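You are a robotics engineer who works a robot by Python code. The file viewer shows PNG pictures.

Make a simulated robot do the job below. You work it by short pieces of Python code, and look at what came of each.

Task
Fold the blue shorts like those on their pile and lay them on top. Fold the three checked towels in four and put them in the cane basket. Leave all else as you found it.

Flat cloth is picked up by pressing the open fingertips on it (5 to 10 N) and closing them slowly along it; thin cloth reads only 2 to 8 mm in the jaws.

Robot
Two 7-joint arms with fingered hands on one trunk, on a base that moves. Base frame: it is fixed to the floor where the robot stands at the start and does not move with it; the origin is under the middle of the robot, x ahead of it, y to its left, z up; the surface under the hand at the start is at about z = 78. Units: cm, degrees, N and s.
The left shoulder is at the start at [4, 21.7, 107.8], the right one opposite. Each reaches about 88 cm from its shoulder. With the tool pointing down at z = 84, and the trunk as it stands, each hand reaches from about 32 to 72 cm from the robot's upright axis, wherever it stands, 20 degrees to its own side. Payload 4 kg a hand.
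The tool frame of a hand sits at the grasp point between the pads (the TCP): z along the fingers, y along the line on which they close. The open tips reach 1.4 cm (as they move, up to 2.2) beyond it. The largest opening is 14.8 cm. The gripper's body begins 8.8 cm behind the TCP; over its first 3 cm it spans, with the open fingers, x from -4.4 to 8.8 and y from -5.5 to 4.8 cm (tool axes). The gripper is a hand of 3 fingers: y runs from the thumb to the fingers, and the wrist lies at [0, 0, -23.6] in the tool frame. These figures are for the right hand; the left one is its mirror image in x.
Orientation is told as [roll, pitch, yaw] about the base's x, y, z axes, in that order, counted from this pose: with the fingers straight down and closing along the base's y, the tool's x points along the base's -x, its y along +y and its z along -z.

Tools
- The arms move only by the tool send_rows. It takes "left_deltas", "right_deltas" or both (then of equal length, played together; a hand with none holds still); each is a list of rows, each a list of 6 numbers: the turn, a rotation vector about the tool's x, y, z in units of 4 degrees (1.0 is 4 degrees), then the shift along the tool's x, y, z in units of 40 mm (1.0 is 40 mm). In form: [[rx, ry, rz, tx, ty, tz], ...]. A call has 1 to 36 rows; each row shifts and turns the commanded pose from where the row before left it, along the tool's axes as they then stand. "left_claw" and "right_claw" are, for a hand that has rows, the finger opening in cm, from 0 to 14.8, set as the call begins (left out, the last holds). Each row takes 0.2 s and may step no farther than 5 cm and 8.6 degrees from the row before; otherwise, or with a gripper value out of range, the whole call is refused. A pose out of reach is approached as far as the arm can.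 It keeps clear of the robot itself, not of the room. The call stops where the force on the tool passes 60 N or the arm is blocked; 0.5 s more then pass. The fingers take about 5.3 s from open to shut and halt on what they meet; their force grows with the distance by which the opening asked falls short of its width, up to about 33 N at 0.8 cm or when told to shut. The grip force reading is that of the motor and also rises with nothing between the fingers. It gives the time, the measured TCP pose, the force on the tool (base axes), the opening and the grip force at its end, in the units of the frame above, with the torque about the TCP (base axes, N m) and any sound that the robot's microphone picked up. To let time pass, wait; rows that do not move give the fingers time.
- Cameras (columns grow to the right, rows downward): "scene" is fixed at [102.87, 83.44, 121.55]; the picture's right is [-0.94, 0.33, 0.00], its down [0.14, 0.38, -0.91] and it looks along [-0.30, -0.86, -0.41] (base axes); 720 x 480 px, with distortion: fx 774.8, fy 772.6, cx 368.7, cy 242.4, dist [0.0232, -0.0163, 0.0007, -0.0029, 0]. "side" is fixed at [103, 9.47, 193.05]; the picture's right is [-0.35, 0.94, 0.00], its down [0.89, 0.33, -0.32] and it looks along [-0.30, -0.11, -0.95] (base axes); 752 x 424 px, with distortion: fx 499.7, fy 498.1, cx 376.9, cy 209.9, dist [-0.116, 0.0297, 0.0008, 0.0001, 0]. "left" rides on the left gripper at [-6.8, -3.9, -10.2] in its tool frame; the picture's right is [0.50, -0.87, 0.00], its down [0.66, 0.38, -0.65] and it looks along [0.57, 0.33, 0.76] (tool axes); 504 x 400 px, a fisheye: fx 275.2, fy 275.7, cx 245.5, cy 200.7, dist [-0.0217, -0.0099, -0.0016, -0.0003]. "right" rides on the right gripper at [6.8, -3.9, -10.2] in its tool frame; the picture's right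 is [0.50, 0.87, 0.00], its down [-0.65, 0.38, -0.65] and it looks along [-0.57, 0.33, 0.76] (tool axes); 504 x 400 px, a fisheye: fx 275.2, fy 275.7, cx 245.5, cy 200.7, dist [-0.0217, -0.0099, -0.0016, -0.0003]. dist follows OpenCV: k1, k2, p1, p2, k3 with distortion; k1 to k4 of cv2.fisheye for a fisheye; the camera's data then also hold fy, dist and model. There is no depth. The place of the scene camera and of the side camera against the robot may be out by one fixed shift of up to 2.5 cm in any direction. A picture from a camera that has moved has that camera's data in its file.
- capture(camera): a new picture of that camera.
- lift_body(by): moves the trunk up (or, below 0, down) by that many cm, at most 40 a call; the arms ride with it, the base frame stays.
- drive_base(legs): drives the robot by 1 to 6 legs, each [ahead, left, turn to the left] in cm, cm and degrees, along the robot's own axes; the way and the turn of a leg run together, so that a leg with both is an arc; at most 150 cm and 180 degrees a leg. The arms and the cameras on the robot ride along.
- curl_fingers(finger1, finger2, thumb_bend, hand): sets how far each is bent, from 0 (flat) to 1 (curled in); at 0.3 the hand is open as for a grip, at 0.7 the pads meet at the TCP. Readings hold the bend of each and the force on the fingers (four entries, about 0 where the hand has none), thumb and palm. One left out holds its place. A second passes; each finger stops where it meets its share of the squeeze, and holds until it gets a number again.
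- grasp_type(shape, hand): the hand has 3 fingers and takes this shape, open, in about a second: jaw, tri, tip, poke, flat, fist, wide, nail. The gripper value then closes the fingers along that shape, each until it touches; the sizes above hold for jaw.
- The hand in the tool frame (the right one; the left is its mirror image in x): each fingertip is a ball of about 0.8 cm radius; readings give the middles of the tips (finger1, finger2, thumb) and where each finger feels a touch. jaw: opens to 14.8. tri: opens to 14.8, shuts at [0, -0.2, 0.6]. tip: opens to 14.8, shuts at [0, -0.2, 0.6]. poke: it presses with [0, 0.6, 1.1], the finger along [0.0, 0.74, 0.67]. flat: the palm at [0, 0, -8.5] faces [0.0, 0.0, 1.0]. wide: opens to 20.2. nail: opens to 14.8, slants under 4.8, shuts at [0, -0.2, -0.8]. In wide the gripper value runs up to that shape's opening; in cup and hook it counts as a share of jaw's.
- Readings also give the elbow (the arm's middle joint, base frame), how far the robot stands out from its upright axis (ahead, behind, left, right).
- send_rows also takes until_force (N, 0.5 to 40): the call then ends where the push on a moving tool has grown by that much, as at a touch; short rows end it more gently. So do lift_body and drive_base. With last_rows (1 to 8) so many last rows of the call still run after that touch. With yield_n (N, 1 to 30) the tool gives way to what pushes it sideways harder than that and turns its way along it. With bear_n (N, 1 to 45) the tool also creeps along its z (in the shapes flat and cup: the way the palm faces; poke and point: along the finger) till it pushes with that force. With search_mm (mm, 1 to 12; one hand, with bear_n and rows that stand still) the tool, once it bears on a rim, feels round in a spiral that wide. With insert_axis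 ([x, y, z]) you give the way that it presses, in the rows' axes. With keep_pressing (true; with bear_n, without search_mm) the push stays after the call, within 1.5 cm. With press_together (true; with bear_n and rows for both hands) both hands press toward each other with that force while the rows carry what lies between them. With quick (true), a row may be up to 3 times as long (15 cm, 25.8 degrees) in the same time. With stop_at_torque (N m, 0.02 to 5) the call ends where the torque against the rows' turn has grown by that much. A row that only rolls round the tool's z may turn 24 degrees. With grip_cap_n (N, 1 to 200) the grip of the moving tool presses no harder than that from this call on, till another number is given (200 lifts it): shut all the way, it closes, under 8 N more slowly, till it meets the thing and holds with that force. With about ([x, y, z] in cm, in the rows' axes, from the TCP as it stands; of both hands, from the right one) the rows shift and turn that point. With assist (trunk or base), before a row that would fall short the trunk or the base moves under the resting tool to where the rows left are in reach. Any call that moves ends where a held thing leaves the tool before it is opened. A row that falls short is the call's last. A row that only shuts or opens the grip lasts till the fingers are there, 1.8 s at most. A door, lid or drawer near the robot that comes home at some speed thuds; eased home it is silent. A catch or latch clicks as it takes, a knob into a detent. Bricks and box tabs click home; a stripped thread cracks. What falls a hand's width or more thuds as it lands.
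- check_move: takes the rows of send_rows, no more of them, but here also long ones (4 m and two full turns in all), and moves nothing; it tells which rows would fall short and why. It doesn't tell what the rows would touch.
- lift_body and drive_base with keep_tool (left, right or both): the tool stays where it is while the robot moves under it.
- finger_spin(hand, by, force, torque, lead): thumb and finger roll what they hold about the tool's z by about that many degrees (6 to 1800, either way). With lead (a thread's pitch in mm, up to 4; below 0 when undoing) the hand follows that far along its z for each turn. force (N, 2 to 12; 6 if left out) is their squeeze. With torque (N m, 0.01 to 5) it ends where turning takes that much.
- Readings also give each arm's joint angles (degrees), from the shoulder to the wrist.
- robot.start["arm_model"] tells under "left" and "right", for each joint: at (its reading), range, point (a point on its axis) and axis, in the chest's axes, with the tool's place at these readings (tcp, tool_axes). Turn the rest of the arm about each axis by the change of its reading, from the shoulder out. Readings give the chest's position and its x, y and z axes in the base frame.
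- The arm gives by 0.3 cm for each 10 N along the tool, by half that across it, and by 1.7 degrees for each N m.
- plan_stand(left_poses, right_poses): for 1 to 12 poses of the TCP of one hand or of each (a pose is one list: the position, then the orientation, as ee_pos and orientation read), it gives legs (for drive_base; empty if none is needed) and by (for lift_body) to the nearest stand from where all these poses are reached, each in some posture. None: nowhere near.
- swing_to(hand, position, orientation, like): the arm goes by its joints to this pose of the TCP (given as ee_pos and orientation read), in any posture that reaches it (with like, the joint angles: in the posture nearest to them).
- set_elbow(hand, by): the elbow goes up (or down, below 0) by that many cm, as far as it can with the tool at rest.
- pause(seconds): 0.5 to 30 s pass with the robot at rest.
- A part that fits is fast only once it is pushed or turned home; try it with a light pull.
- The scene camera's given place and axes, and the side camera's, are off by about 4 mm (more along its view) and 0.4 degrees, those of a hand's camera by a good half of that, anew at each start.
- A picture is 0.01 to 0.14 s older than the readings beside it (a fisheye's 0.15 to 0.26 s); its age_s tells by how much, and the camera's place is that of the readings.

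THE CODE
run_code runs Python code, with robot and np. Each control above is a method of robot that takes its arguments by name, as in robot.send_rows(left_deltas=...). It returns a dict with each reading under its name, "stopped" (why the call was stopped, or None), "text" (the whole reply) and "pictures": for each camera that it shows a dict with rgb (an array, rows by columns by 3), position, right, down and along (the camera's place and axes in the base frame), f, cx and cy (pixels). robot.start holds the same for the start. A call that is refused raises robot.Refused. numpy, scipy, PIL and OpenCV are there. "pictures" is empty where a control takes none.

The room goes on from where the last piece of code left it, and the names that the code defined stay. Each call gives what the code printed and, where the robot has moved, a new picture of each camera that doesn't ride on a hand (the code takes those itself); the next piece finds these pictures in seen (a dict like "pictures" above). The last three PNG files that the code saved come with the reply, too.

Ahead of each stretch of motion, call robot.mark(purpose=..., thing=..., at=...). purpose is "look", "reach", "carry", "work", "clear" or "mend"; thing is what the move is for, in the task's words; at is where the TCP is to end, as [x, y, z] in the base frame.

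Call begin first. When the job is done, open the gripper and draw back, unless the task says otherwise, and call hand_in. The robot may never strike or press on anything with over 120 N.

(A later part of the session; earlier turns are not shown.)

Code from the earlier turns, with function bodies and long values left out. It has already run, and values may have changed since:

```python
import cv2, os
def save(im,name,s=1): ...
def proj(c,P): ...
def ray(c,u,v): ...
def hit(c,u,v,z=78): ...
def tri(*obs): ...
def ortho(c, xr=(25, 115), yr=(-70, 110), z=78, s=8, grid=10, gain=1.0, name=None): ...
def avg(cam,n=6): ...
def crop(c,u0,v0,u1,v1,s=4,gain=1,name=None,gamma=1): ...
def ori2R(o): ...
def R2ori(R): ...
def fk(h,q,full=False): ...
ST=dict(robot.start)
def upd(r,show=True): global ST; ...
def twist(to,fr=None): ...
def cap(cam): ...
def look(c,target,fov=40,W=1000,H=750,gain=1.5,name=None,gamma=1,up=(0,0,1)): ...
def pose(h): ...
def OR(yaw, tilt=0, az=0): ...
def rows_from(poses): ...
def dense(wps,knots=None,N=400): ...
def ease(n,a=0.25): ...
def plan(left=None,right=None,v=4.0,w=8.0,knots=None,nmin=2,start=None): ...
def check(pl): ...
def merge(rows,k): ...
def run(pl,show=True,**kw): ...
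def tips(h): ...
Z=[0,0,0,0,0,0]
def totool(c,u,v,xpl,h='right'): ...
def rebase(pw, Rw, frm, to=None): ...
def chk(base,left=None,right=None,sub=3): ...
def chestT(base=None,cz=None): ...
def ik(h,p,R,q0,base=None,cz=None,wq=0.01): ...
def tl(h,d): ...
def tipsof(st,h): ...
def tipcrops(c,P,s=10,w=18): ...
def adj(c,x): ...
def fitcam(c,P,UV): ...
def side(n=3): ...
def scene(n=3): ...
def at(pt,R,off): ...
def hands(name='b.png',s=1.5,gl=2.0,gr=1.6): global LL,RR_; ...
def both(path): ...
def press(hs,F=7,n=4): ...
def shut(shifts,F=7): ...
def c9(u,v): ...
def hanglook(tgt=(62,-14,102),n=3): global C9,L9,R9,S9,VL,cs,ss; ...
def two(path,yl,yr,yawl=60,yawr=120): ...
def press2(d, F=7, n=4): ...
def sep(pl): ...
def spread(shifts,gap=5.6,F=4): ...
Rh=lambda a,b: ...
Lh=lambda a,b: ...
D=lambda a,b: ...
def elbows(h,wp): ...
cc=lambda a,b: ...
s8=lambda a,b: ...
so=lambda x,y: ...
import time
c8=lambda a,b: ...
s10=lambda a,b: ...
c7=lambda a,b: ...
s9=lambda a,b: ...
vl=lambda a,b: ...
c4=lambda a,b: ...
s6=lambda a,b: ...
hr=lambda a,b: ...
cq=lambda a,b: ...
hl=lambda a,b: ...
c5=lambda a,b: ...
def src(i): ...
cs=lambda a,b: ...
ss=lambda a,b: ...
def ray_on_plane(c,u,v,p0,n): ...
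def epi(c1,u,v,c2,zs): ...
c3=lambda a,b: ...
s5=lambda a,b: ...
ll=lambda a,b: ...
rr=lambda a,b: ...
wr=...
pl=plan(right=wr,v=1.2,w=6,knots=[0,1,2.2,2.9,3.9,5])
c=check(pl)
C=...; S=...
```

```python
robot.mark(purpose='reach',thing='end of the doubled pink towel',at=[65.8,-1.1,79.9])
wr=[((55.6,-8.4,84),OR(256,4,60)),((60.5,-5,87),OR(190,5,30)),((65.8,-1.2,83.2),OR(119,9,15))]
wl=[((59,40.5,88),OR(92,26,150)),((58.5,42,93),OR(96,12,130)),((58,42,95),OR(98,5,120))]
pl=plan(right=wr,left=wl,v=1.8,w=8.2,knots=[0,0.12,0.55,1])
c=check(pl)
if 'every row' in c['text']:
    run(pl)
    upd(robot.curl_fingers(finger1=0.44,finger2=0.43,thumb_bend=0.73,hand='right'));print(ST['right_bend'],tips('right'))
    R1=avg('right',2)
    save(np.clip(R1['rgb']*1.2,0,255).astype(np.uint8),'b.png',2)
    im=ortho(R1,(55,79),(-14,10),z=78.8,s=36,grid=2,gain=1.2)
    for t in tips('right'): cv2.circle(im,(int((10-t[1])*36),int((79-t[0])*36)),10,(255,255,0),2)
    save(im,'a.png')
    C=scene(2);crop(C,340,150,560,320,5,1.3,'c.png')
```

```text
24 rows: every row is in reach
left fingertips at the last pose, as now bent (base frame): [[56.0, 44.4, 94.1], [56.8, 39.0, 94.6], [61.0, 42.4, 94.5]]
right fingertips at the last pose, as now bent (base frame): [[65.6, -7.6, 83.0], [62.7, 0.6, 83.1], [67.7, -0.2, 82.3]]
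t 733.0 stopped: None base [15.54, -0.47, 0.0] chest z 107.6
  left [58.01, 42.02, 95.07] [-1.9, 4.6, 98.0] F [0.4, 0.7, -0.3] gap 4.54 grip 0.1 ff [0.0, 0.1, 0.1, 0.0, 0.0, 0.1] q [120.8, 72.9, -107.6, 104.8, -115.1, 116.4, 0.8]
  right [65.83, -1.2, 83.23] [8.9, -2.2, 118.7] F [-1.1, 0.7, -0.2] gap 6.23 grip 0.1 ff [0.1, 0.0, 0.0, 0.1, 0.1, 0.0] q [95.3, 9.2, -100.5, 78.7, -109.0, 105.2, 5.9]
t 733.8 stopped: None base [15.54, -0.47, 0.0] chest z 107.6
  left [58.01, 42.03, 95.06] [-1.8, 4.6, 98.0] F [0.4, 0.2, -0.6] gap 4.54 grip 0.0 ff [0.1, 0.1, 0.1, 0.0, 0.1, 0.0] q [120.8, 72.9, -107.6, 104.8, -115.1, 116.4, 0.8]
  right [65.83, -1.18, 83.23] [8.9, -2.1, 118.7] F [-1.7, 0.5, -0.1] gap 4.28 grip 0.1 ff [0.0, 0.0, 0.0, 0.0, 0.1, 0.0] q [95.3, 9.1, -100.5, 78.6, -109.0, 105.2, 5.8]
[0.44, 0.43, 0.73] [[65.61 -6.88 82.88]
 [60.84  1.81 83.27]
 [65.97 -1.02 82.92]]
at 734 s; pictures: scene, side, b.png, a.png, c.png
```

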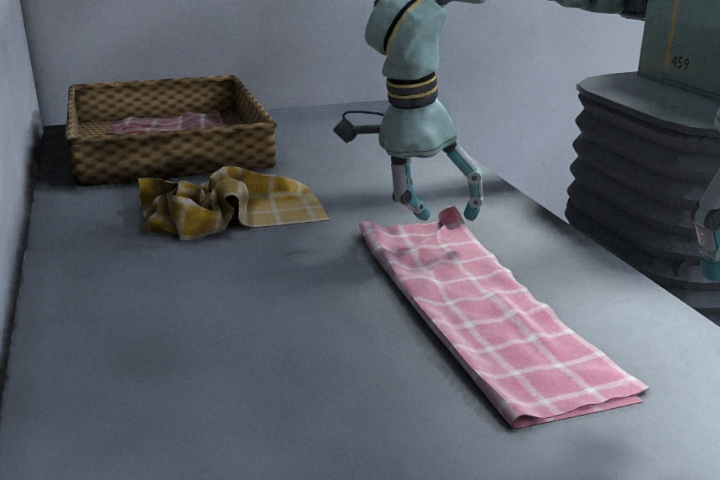

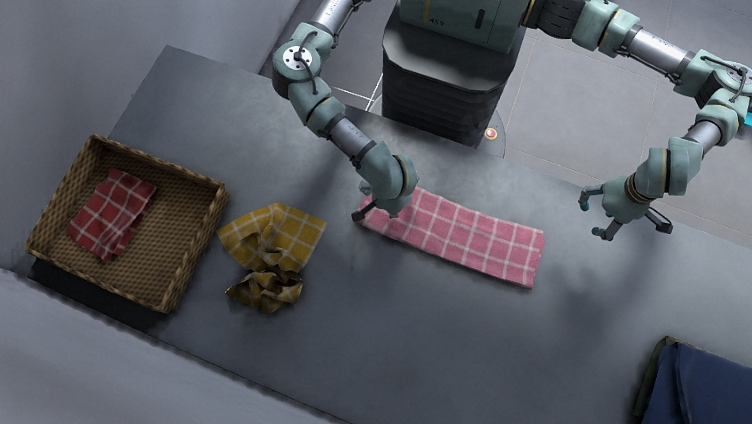

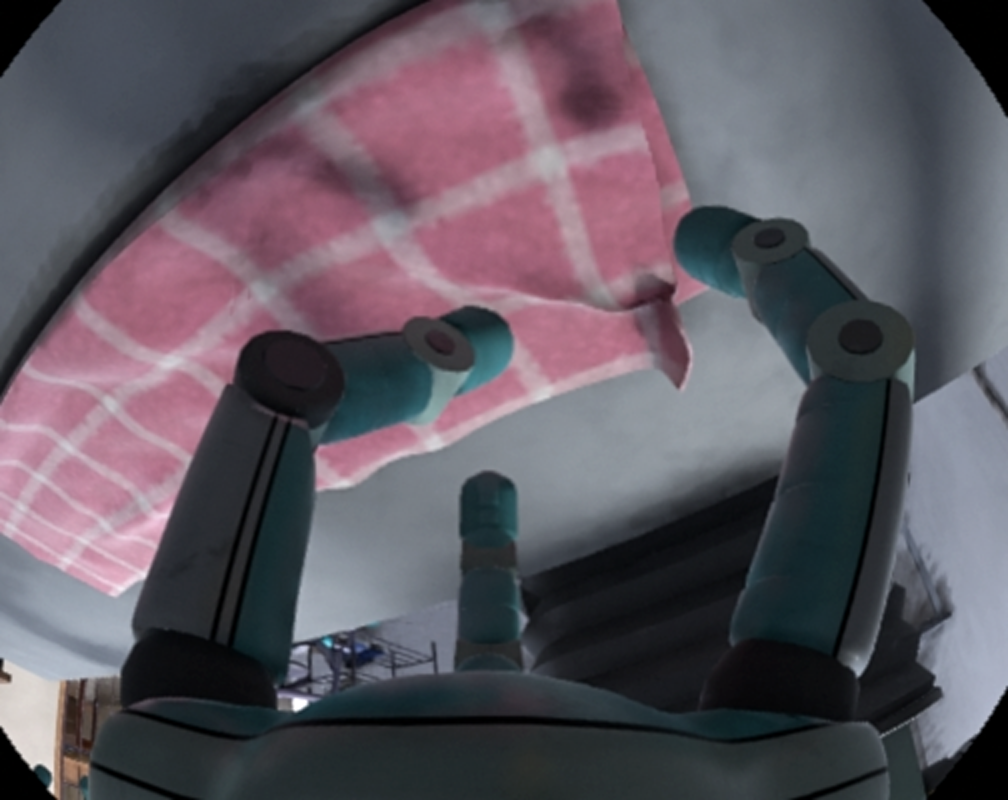

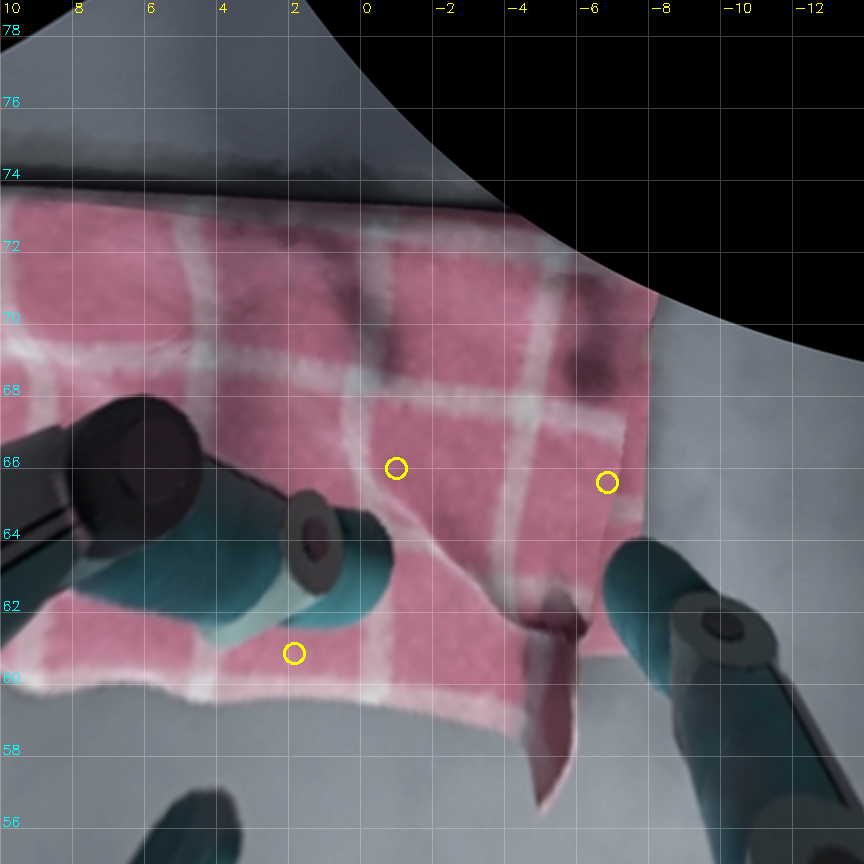

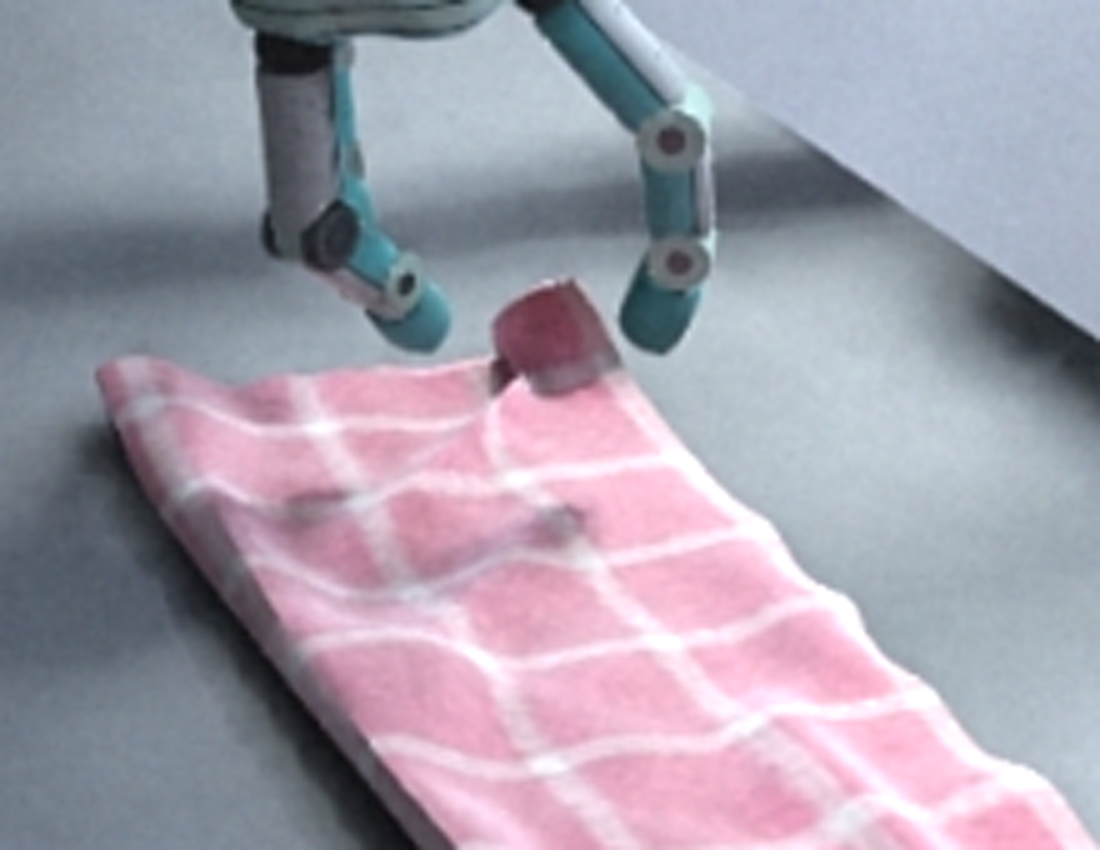

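```python
upd(robot.send_rows(right_deltas=[tl('right',(0.2,0.28,-0.95))]*3+[Z]*4,bear_n=10,keep_pressing=True))
if ST['right_wrist_force'][2]<7: upd(robot.send_rows(right_deltas=[Z]*3,bear_n=10,keep_pressing=True))
print(tips('right'),ST['right_wrist_torque'])
r=upd(robot.curl_fingers(finger1=0.76,thumb_bend=0.76,hand='right'));print(ST['right_bend'],ST['right_fingertips'])
R1=avg('right',2)
save(np.clip(R1['rgb']*1.3,0,255).astype(np.uint8),'b.png',2)
C=scene(2);crop(C,340,150,560,320,5,1.3,'c.png')
```

```text
t 735.4 stopped: None base [15.54, -0.47, 0.0] chest z 107.6
  left [57.99, 42.04, 95.04] [-1.8, 4.6, 98.0] F [0.4, 0.5, -0.6] gap 4.54 grip 0.0 ff [0.1, 0.0, 0.0, 0.1, 0.0, 0.1] q [120.7, 72.8, -107.6, 104.7, -115.1, 116.3, 0.8]
  right [66.24, -0.39, 79.18] [9.2, -1.3, 118.8] F [0.2, 2.0, 10.6] gap 4.32 grip 0.0 ff [0.1, 0.0, 0.1, 0.0, 0.0, 0.0] q [91.4, 6.7, -102.3, 75.0, -110.6, 102.3, 6.1]
[[66.07 -6.21 79.08]
 [61.25  2.59 79.16]
 [66.28 -0.38 78.99]] [-0.71, -0.13, 0.1]
t 736.8 stopped: None base [15.54, -0.48, 0.0] chest z 107.6
  left [57.97, 42.02, 95.07] [-1.9, 4.6, 98.0] F [0.6, 0.0, -0.3] gap 4.54 grip 0.1 ff [0.0, 0.0, 0.0, 0.0, 0.0, 0.0] q [120.7, 72.8, -107.7, 104.6, -115.1, 116.3, 0.7]
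  right [66.21, -0.51, 79.26] [9.1, -1.5, 118.7] F [-1.5, -2.1, 11.5] gap 0.4 grip 0.0 ff [0.1, 0.0, 0.0, 0.1, 0.0, 0.0] q [91.4, 6.9, -102.2, 75.1, -110.5, 102.3, 6.1]
[0.65, 0.43, 0.79] [[1.68, 1.17, 0.34], [-5.02, 2.88, 0.6], [-0.06, 0.27, -0.08]]
at 737 s; pictures: scene, side, b.png, c.png
```

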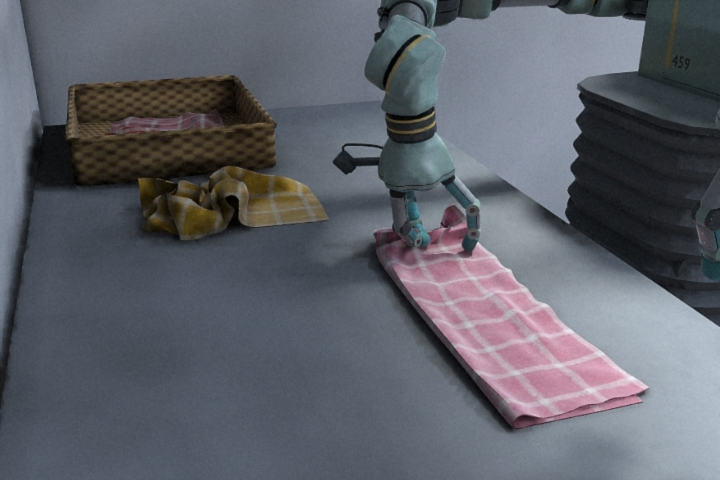

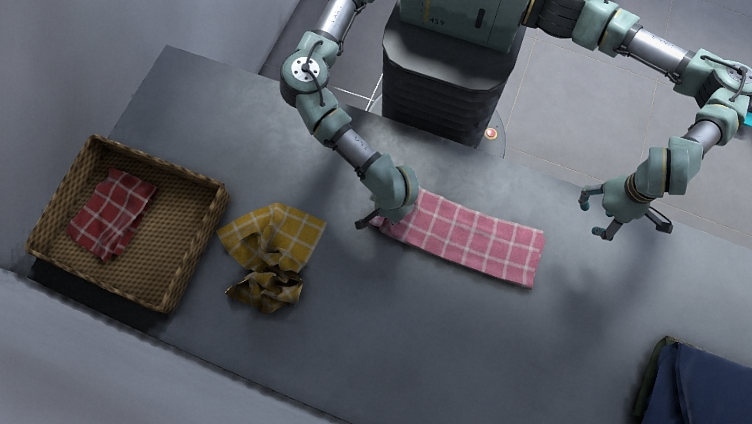

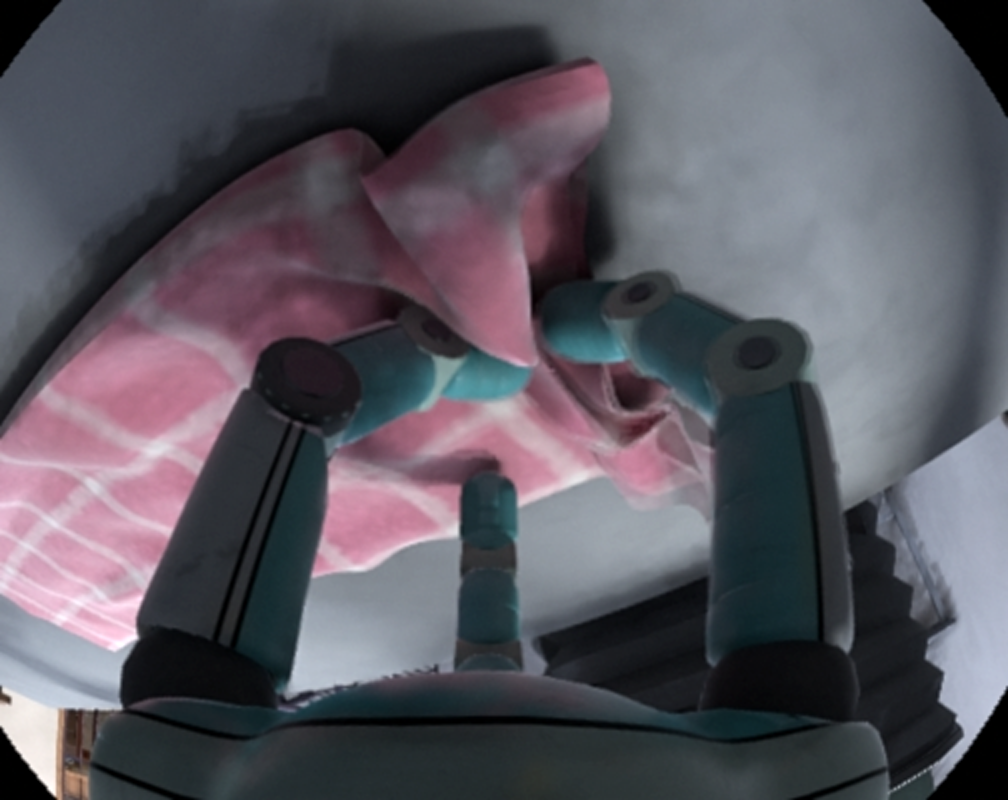

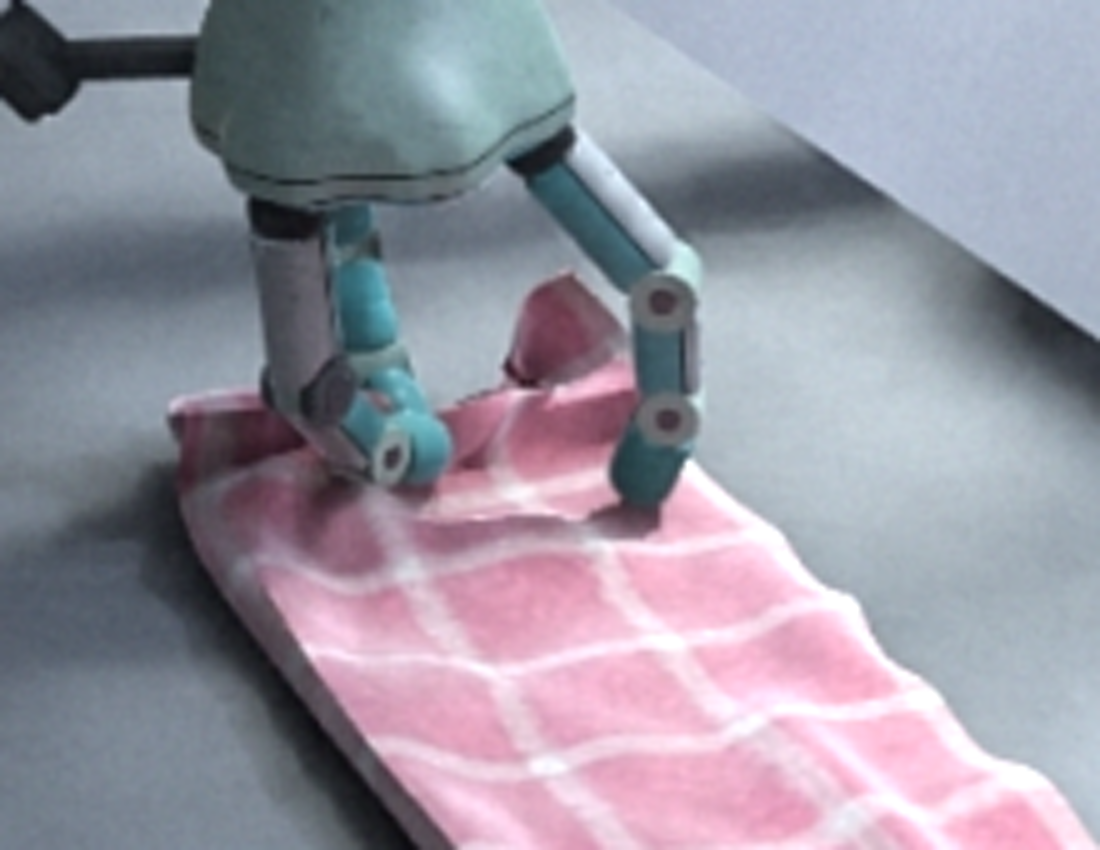

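```python
R1=avg('right',2)
save(np.clip(R1['rgb']*1.3,0,255).astype(np.uint8),'b.png',2)
C=scene(2);crop(C,340,150,560,320,5,1.3,'c.png')
L1=avg('left',2);look(L1,(66,-1,80),40,W=900,H=700,gain=1.5,name='a.png')
```

```text
at 737 s; pictures: b.png, c.png, a.png
```

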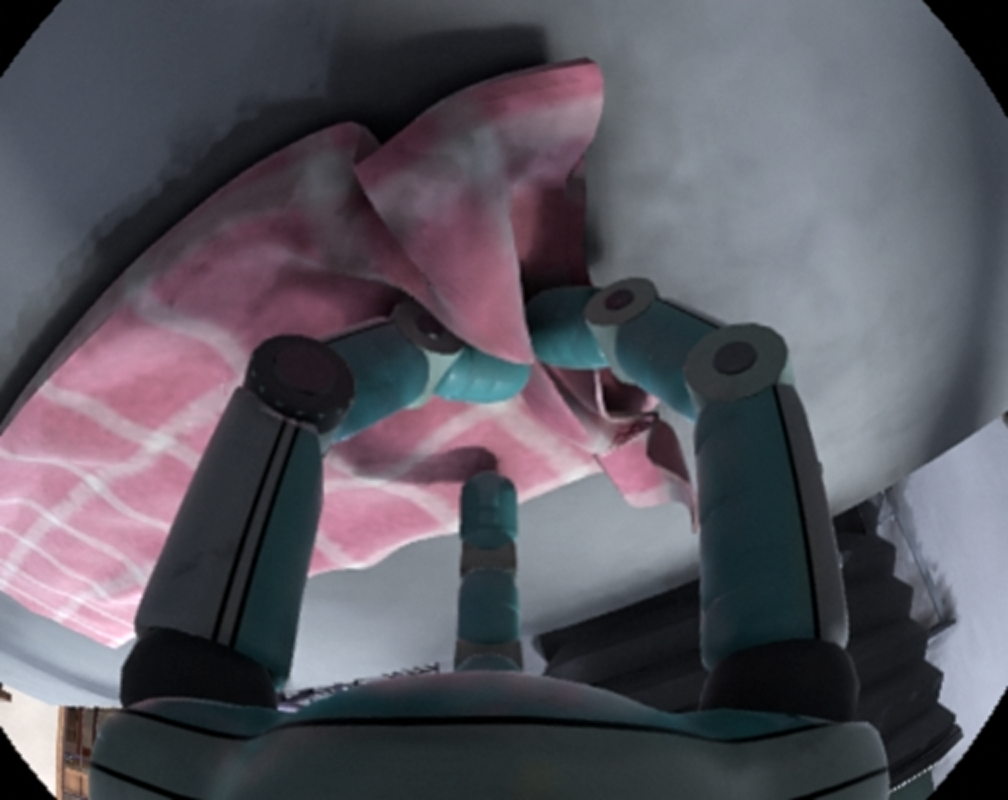

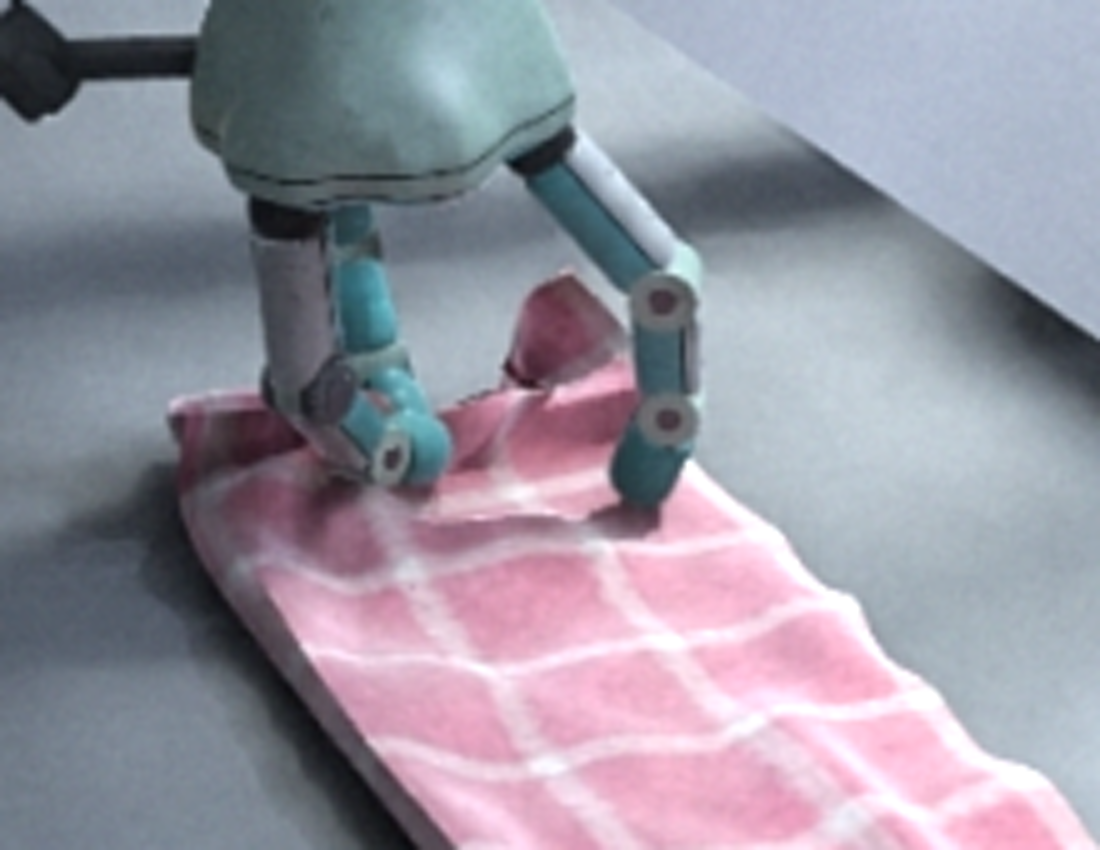

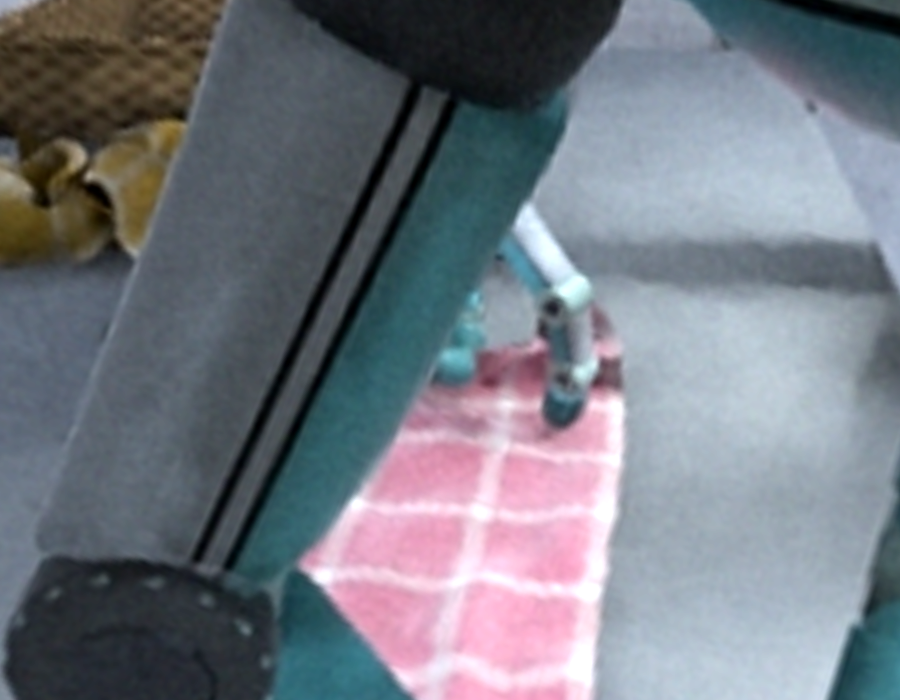

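```python
robot.mark(purpose='carry',thing='pink checked towel (second fold)',at=[62,2,119])
pl=plan(right=[((66.2,-0.3,82),OR(119,7,15)),((66.2,1.5,88),OR(119,3,15))],v=1.8)
run(pl);print(ST['right_bend'],ST['right_fingertips'])
R1=avg('right',2)
save(np.clip(R1['rgb']*1.3,0,255).astype(np.uint8),'b.png',2)
C=scene(2);crop(C,340,120,560,290,5,1.4,'c.png')
S=side(2);crop(S,330,160,450,260,8,1.5,'a.png')
```

```text
t 739.4 stopped: None base [15.54, -0.47, 0.0] chest z 107.6
  left [58.01, 42.03, 95.06] [-1.8, 4.6, 98.0] F [0.8, 0.6, -0.5] gap 4.54 grip 0.0 ff [0.0, 0.1, 0.0, 0.0, 0.0, 0.0] q [120.8, 72.9, -107.6, 104.8, -115.1, 116.4, 0.8]
  right [66.11, 1.45, 87.52] [2.8, -1.5, 118.9] F [-1.7, 0.2, -1.2] gap 0.11 grip 0.1 ff [0.0, 0.0, 0.0, 0.0, 0.1, 0.0] q [99.3, 8.2, -97.7, 81.9, -109.6, 103.7, 11.0]
[0.67, 0.43, 0.77] [[1.04, 1.0, 0.64], [-5.02, 2.88, 0.6], [0.03, 0.13, -0.18]]
at 740 s; pictures: scene, side, b.png, c.png, a.png
```

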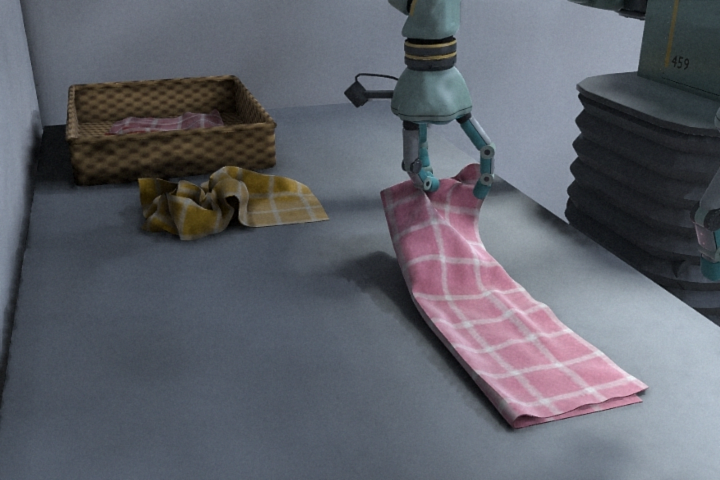

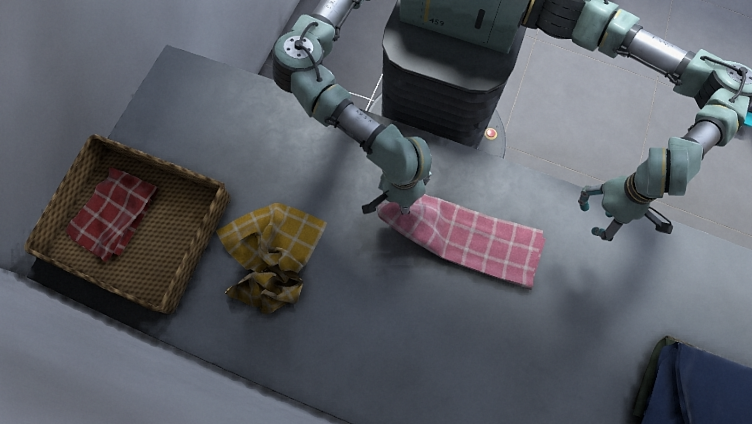

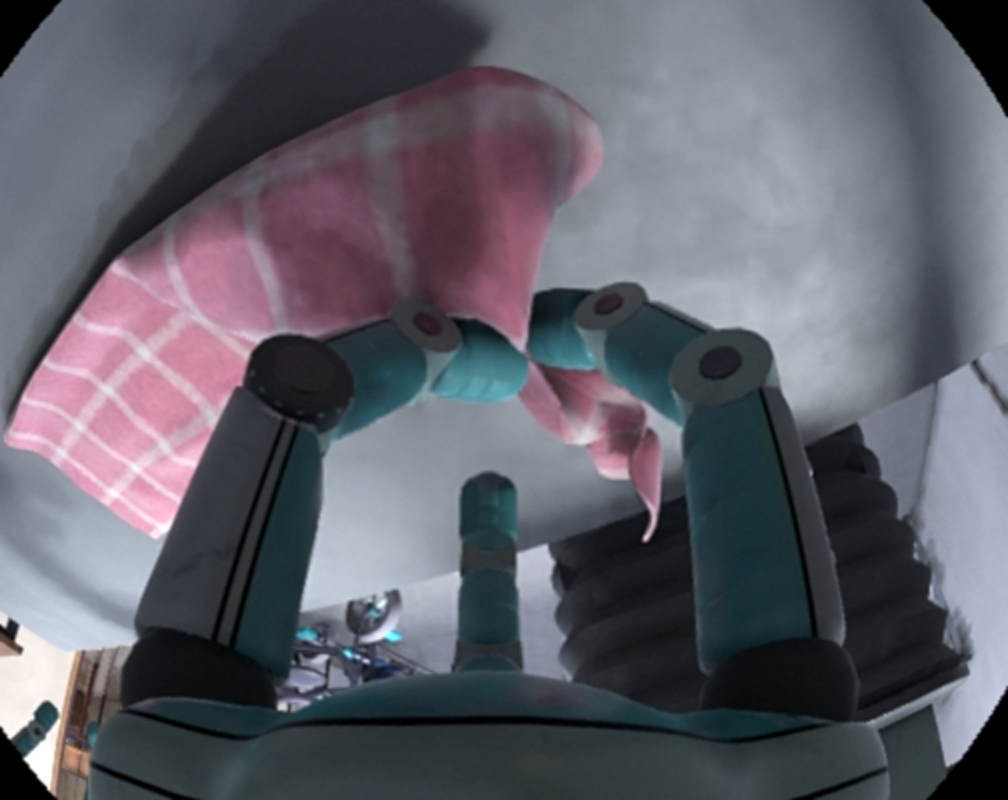

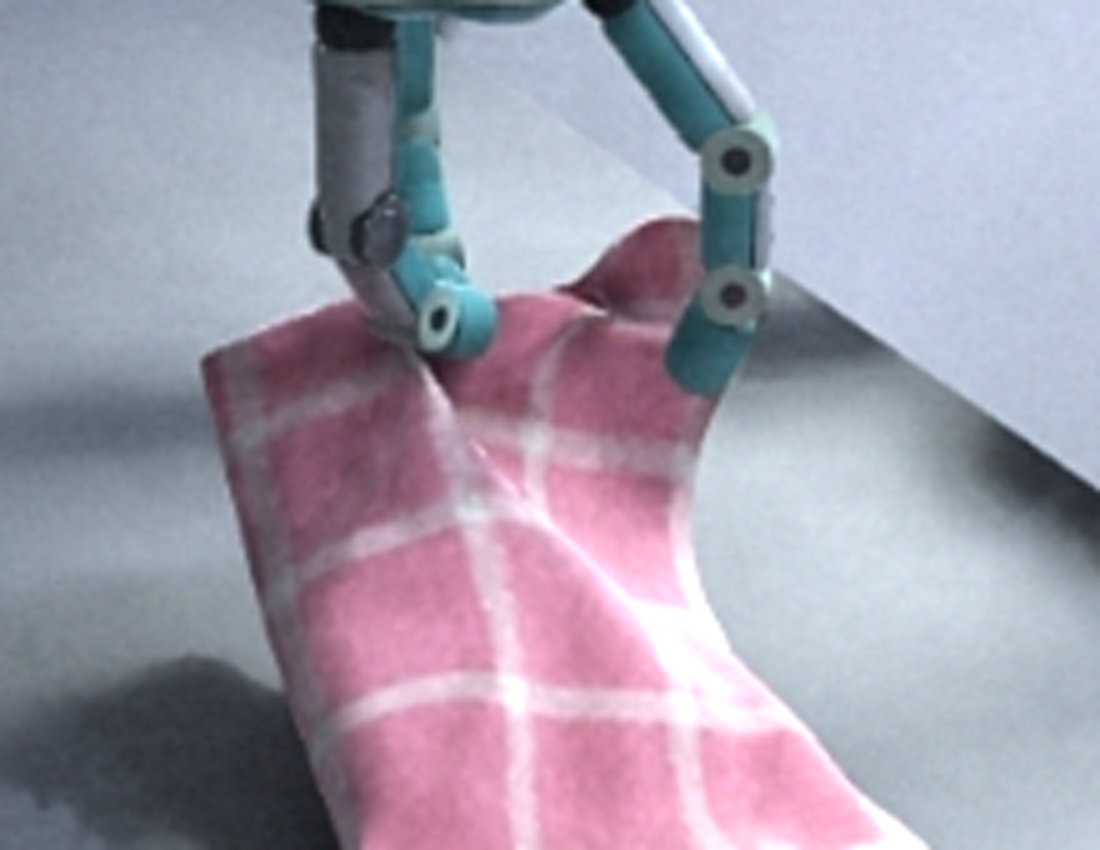

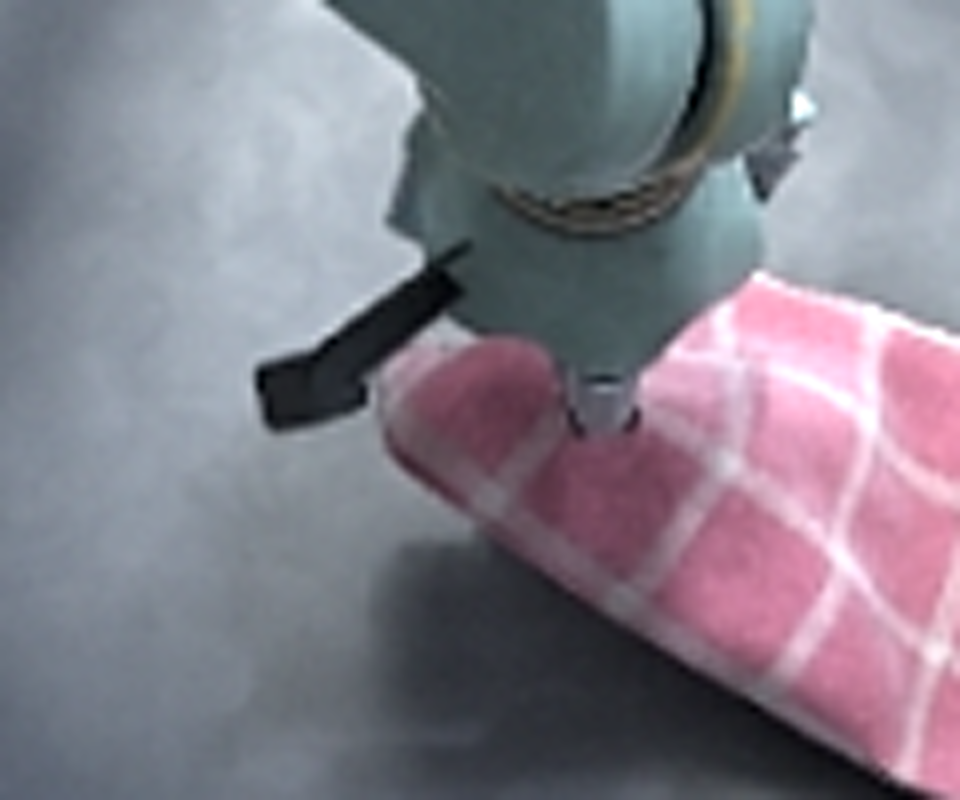

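```python
wr=[((65.5,2,100),OR(116,2,200)),((63,-1,113),OR(95,7,205)),((61,-7,122),OR(58,11,205)),((60,-12,124.5),OR(30,12,200))]
pl=plan(right=wr,v=2.4,w=6)
c=check(pl);elbows('right',wr)
if 'every row' in c['text']:
    run(pl);time.sleep(2.2)
    C9=scene(2);S9=side(2);R9=avg('right',2);L9=avg('left',2)
    save(np.hstack([crop(C9,360,0,540,220,4,1.8),crop(S9,290,0,420,220,4,1.7)]),'c.png')
    save(np.clip(R9['rgb']*1.5,0,255).astype(np.uint8),'b.png',2)
    VL=look(L9,(60,-12,96),60,W=700,H=800,gain=1.7,name='a.png')
```

```text
35 rows: every row is in reach
right fingertips at the last pose, as now bent (base frame): [[58.6, -11.7, 123.7], [62.8, -7.0, 124.9], [59.8, -12.0, 124.8]]
[ 65.5   2.  100. ] err 0.00 elbow [ 53.7 -23.8 121.2]
[ 63  -1 113] err 0.00 elbow [ 49.4 -26.7 128.6]
[ 61  -7 122] err 0.00 elbow [ 44.9 -30.9 132.7]
[ 60.  -12.  124.5] err 0.00 elbow [ 42.8 -34.2 133.5]
t 747.2 stopped: None base [15.54, -0.47, 0.0] chest z 107.62
  left [58.01, 42.03, 95.05] [-1.8, 4.6, 98.0] F [0.9, 0.3, -0.6] gap 4.54 grip 0.0 ff [0.0, 0.1, 0.0, 0.0, 0.1, 0.0] q [120.7, 72.9, -107.7, 104.6, -115.1, 116.3, 0.7]
  right [59.88, -12.04, 124.53] [-2.3, -12.3, 30.2] F [-0.8, 1.4, 0.0] gap 0.11 grip 0.1 ff [0.0, 0.0, 0.0, 0.0, 0.0, 0.0] q [139.0, 24.9, -90.0, 79.1, -107.6, 136.2, 70.1]
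at 749 s; pictures: scene, side, c.png, b.png, a.png
```

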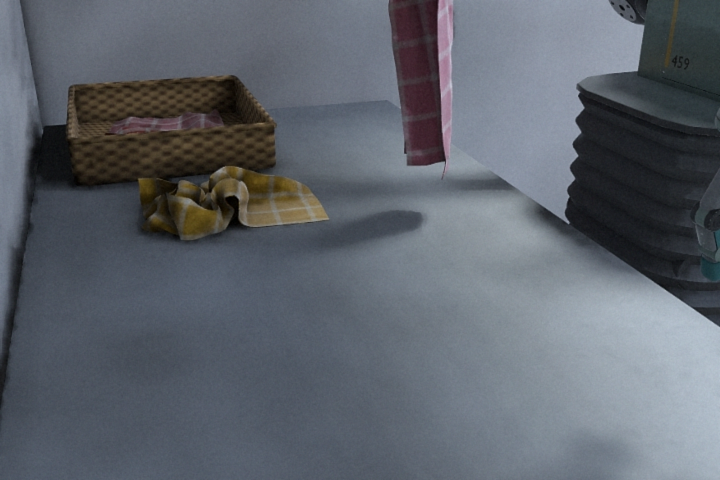

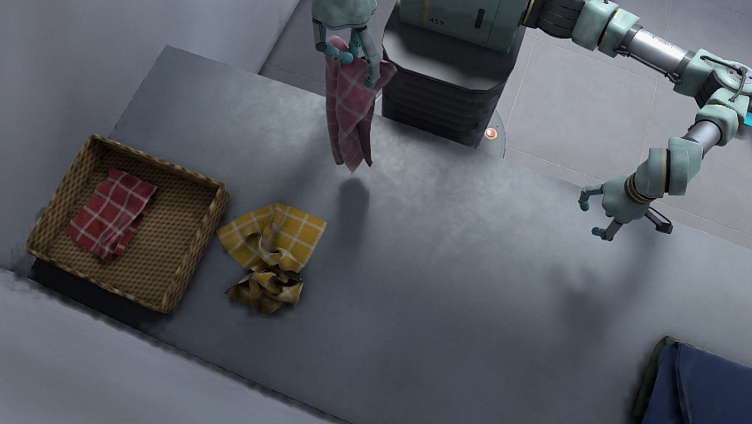

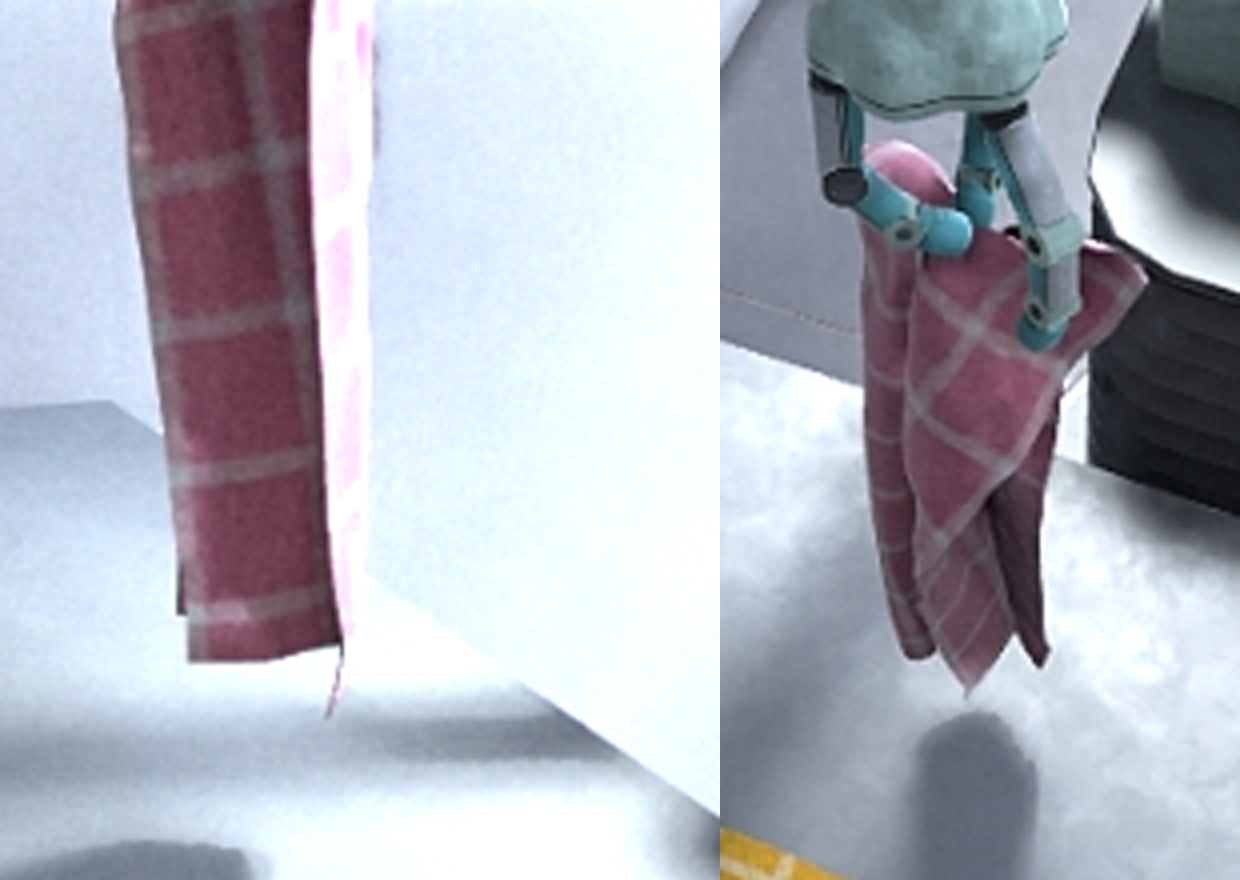

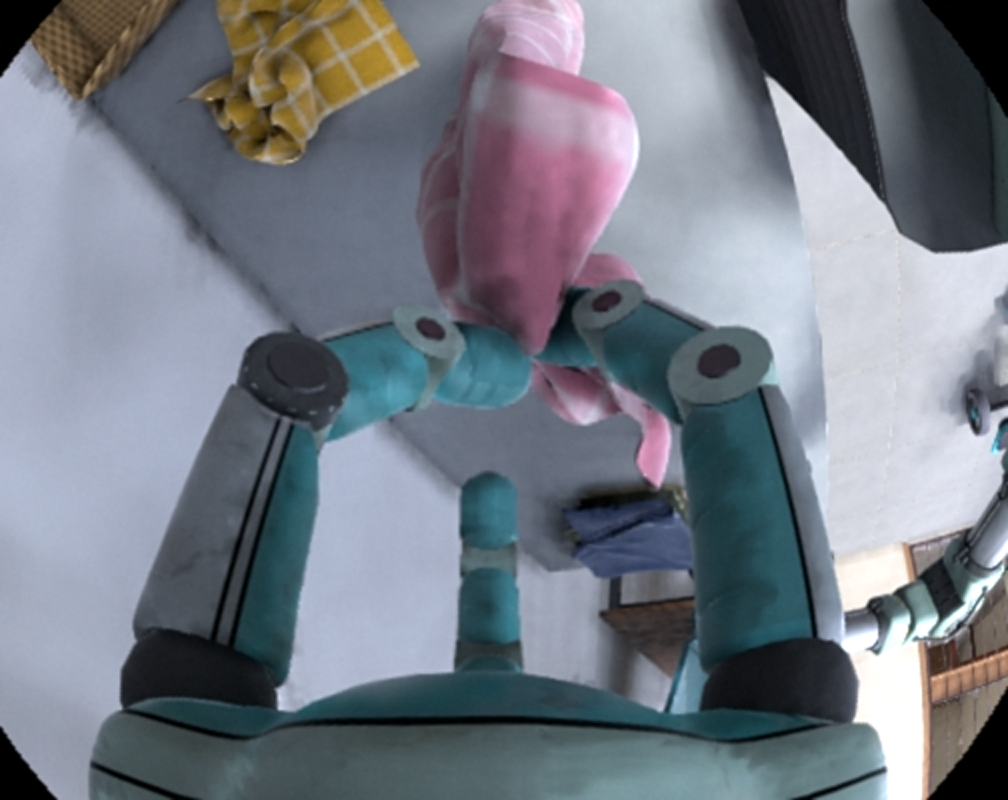

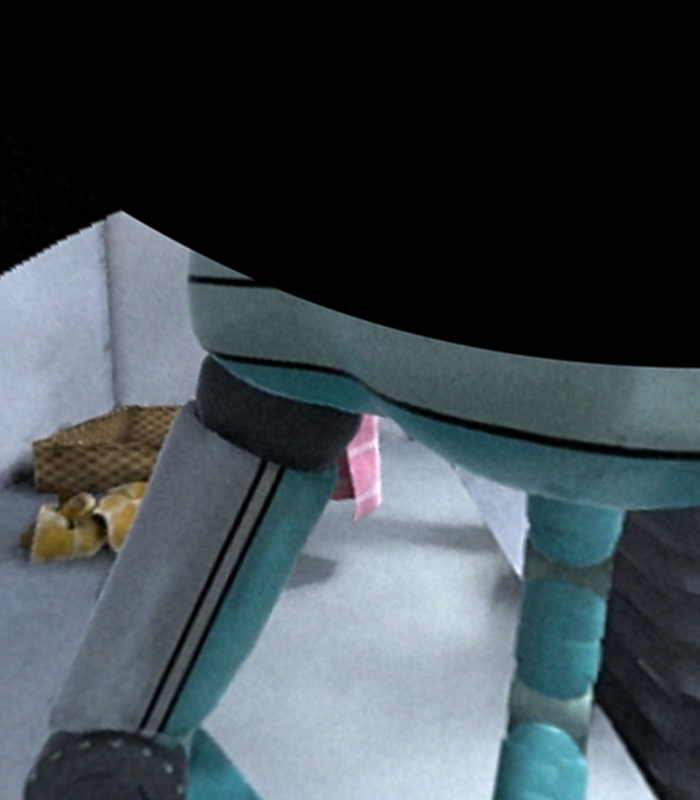

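```python
cs=lambda a,b:(C9,360+(a+.5)/4-.5,(b+.5)/4-.5)
ss=lambda a,b:(S9,290+(a-720+.5)/4-.5,(b+.5)/4-.5)
for n,a in dict(A=(188,660),B=(328,717),C=(178,612)).items():
    for m,b in dict(a=(968,695),b=(1043,665),c=(912,658)).items():
        P,e=tri(cs(*a),ss(*b));print(n,m,P.round(1),round(e[0],2))
print(tri(cs(328,717),(VL,354,518)))
crop(S9,310,20,410,190,6,2.0,'a.png')
```

```text
A a [ 64.  -11.6  85.9] 0.15
A b [63.4 -8.3 87.6] 2.09
A c [ 62.3 -15.8  84.4] 0.09
B a [ 60.8 -11.6  82.9] 1.94
B b [60.1 -8.4 84.4] 0.12
B c [ 58.9 -16.   81.2] 2.11
C a [ 64.7 -11.2  87.8] 0.09
C b [64.1 -8.  89.4] 1.99
C c [ 63.  -15.3  86.4] 0.02
(array([59.61, -9.76, 83.99]), [0.09721660604517283, 0.09721660604517283])
at 749 s; pictures: a.png
```

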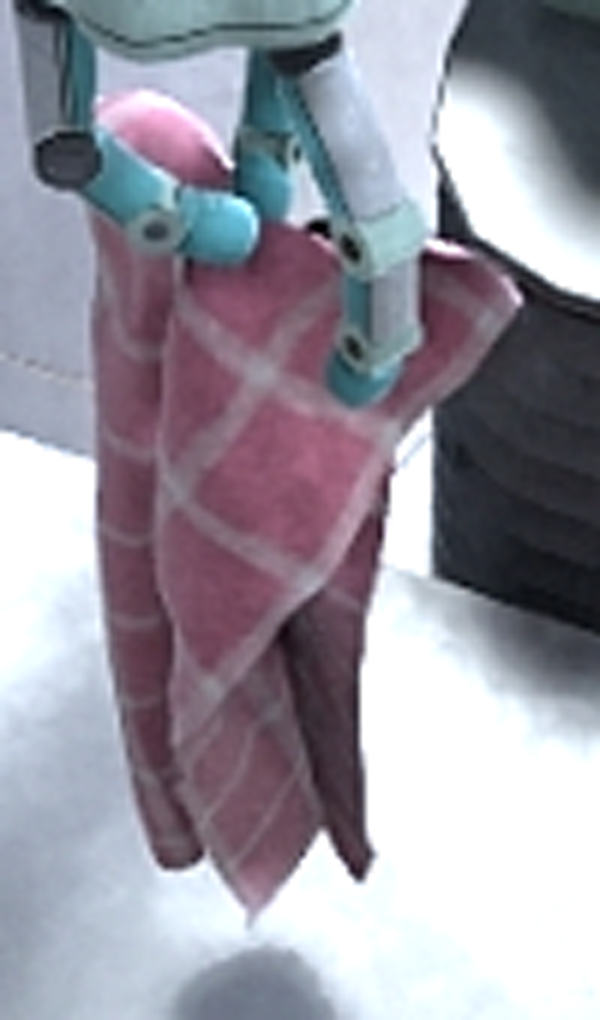

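```python
robot.mark(purpose='mend',thing='pink checked towel',at=[59,-26,84])
wr=[((59,2,123.8),OR(84,13,220)),((58,15,122.5),OR(136,16,245))]
pl=plan(right=wr,v=2.2,w=6)
c=check(pl);elbows('right',wr)
if 'every row' in c['text']:
    run(pl);time.sleep(2.2)
    C9=scene(2);S9=side(2);R9=avg('right',2);L9=avg('left',2)
    save(np.hstack([crop(C9,450,40,650,300,3.5,1.6),crop(S9,410,70,540,252,5,1.7)]),'c.png')
    save(np.clip(R9['rgb']*1.5,0,255).astype(np.uint8),'b.png',2)
    VL=look(L9,(58,15,88),60,W=700,H=800,gain=1.5,name='a.png')
```

```text
22 rows: every row is in reach
right fingertips at the last pose, as now bent (base frame): [[58.2, 13.8, 121.6], [52.4, 16.6, 121.6], [57.8, 14.8, 122.7]]
[ 59.    2.  123.8] err 0.00 elbow [ 45.2 -24.2 133.9]
[ 58.   15.  122.5] err 0.00 elbow [ 45.5 -13.7 132.3]
t 754.8 stopped: None base [15.54, -0.47, 0.0] chest z 107.62
  left [58.01, 42.03, 95.06] [-1.8, 4.6, 98.0] F [0.8, 0.4, -0.1] gap 4.54 grip 0.1 ff [0.0, 0.1, 0.1, 0.0, 0.0, 0.0] q [120.7, 72.8, -107.6, 104.7, -115.1, 116.3, 0.9]
  right [57.98, 14.97, 122.53] [-14.9, -5.5, 136.6] F [-0.8, 0.3, 0.1] gap 0.13 grip 0.1 ff [0.0, 0.0, 0.1, 0.0, 0.0, 0.0] q [133.8, -7.6, -83.1, 54.4, -95.4, 120.3, -14.5]
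at 756 s; pictures: scene, side, c.png, b.png, a.png
```

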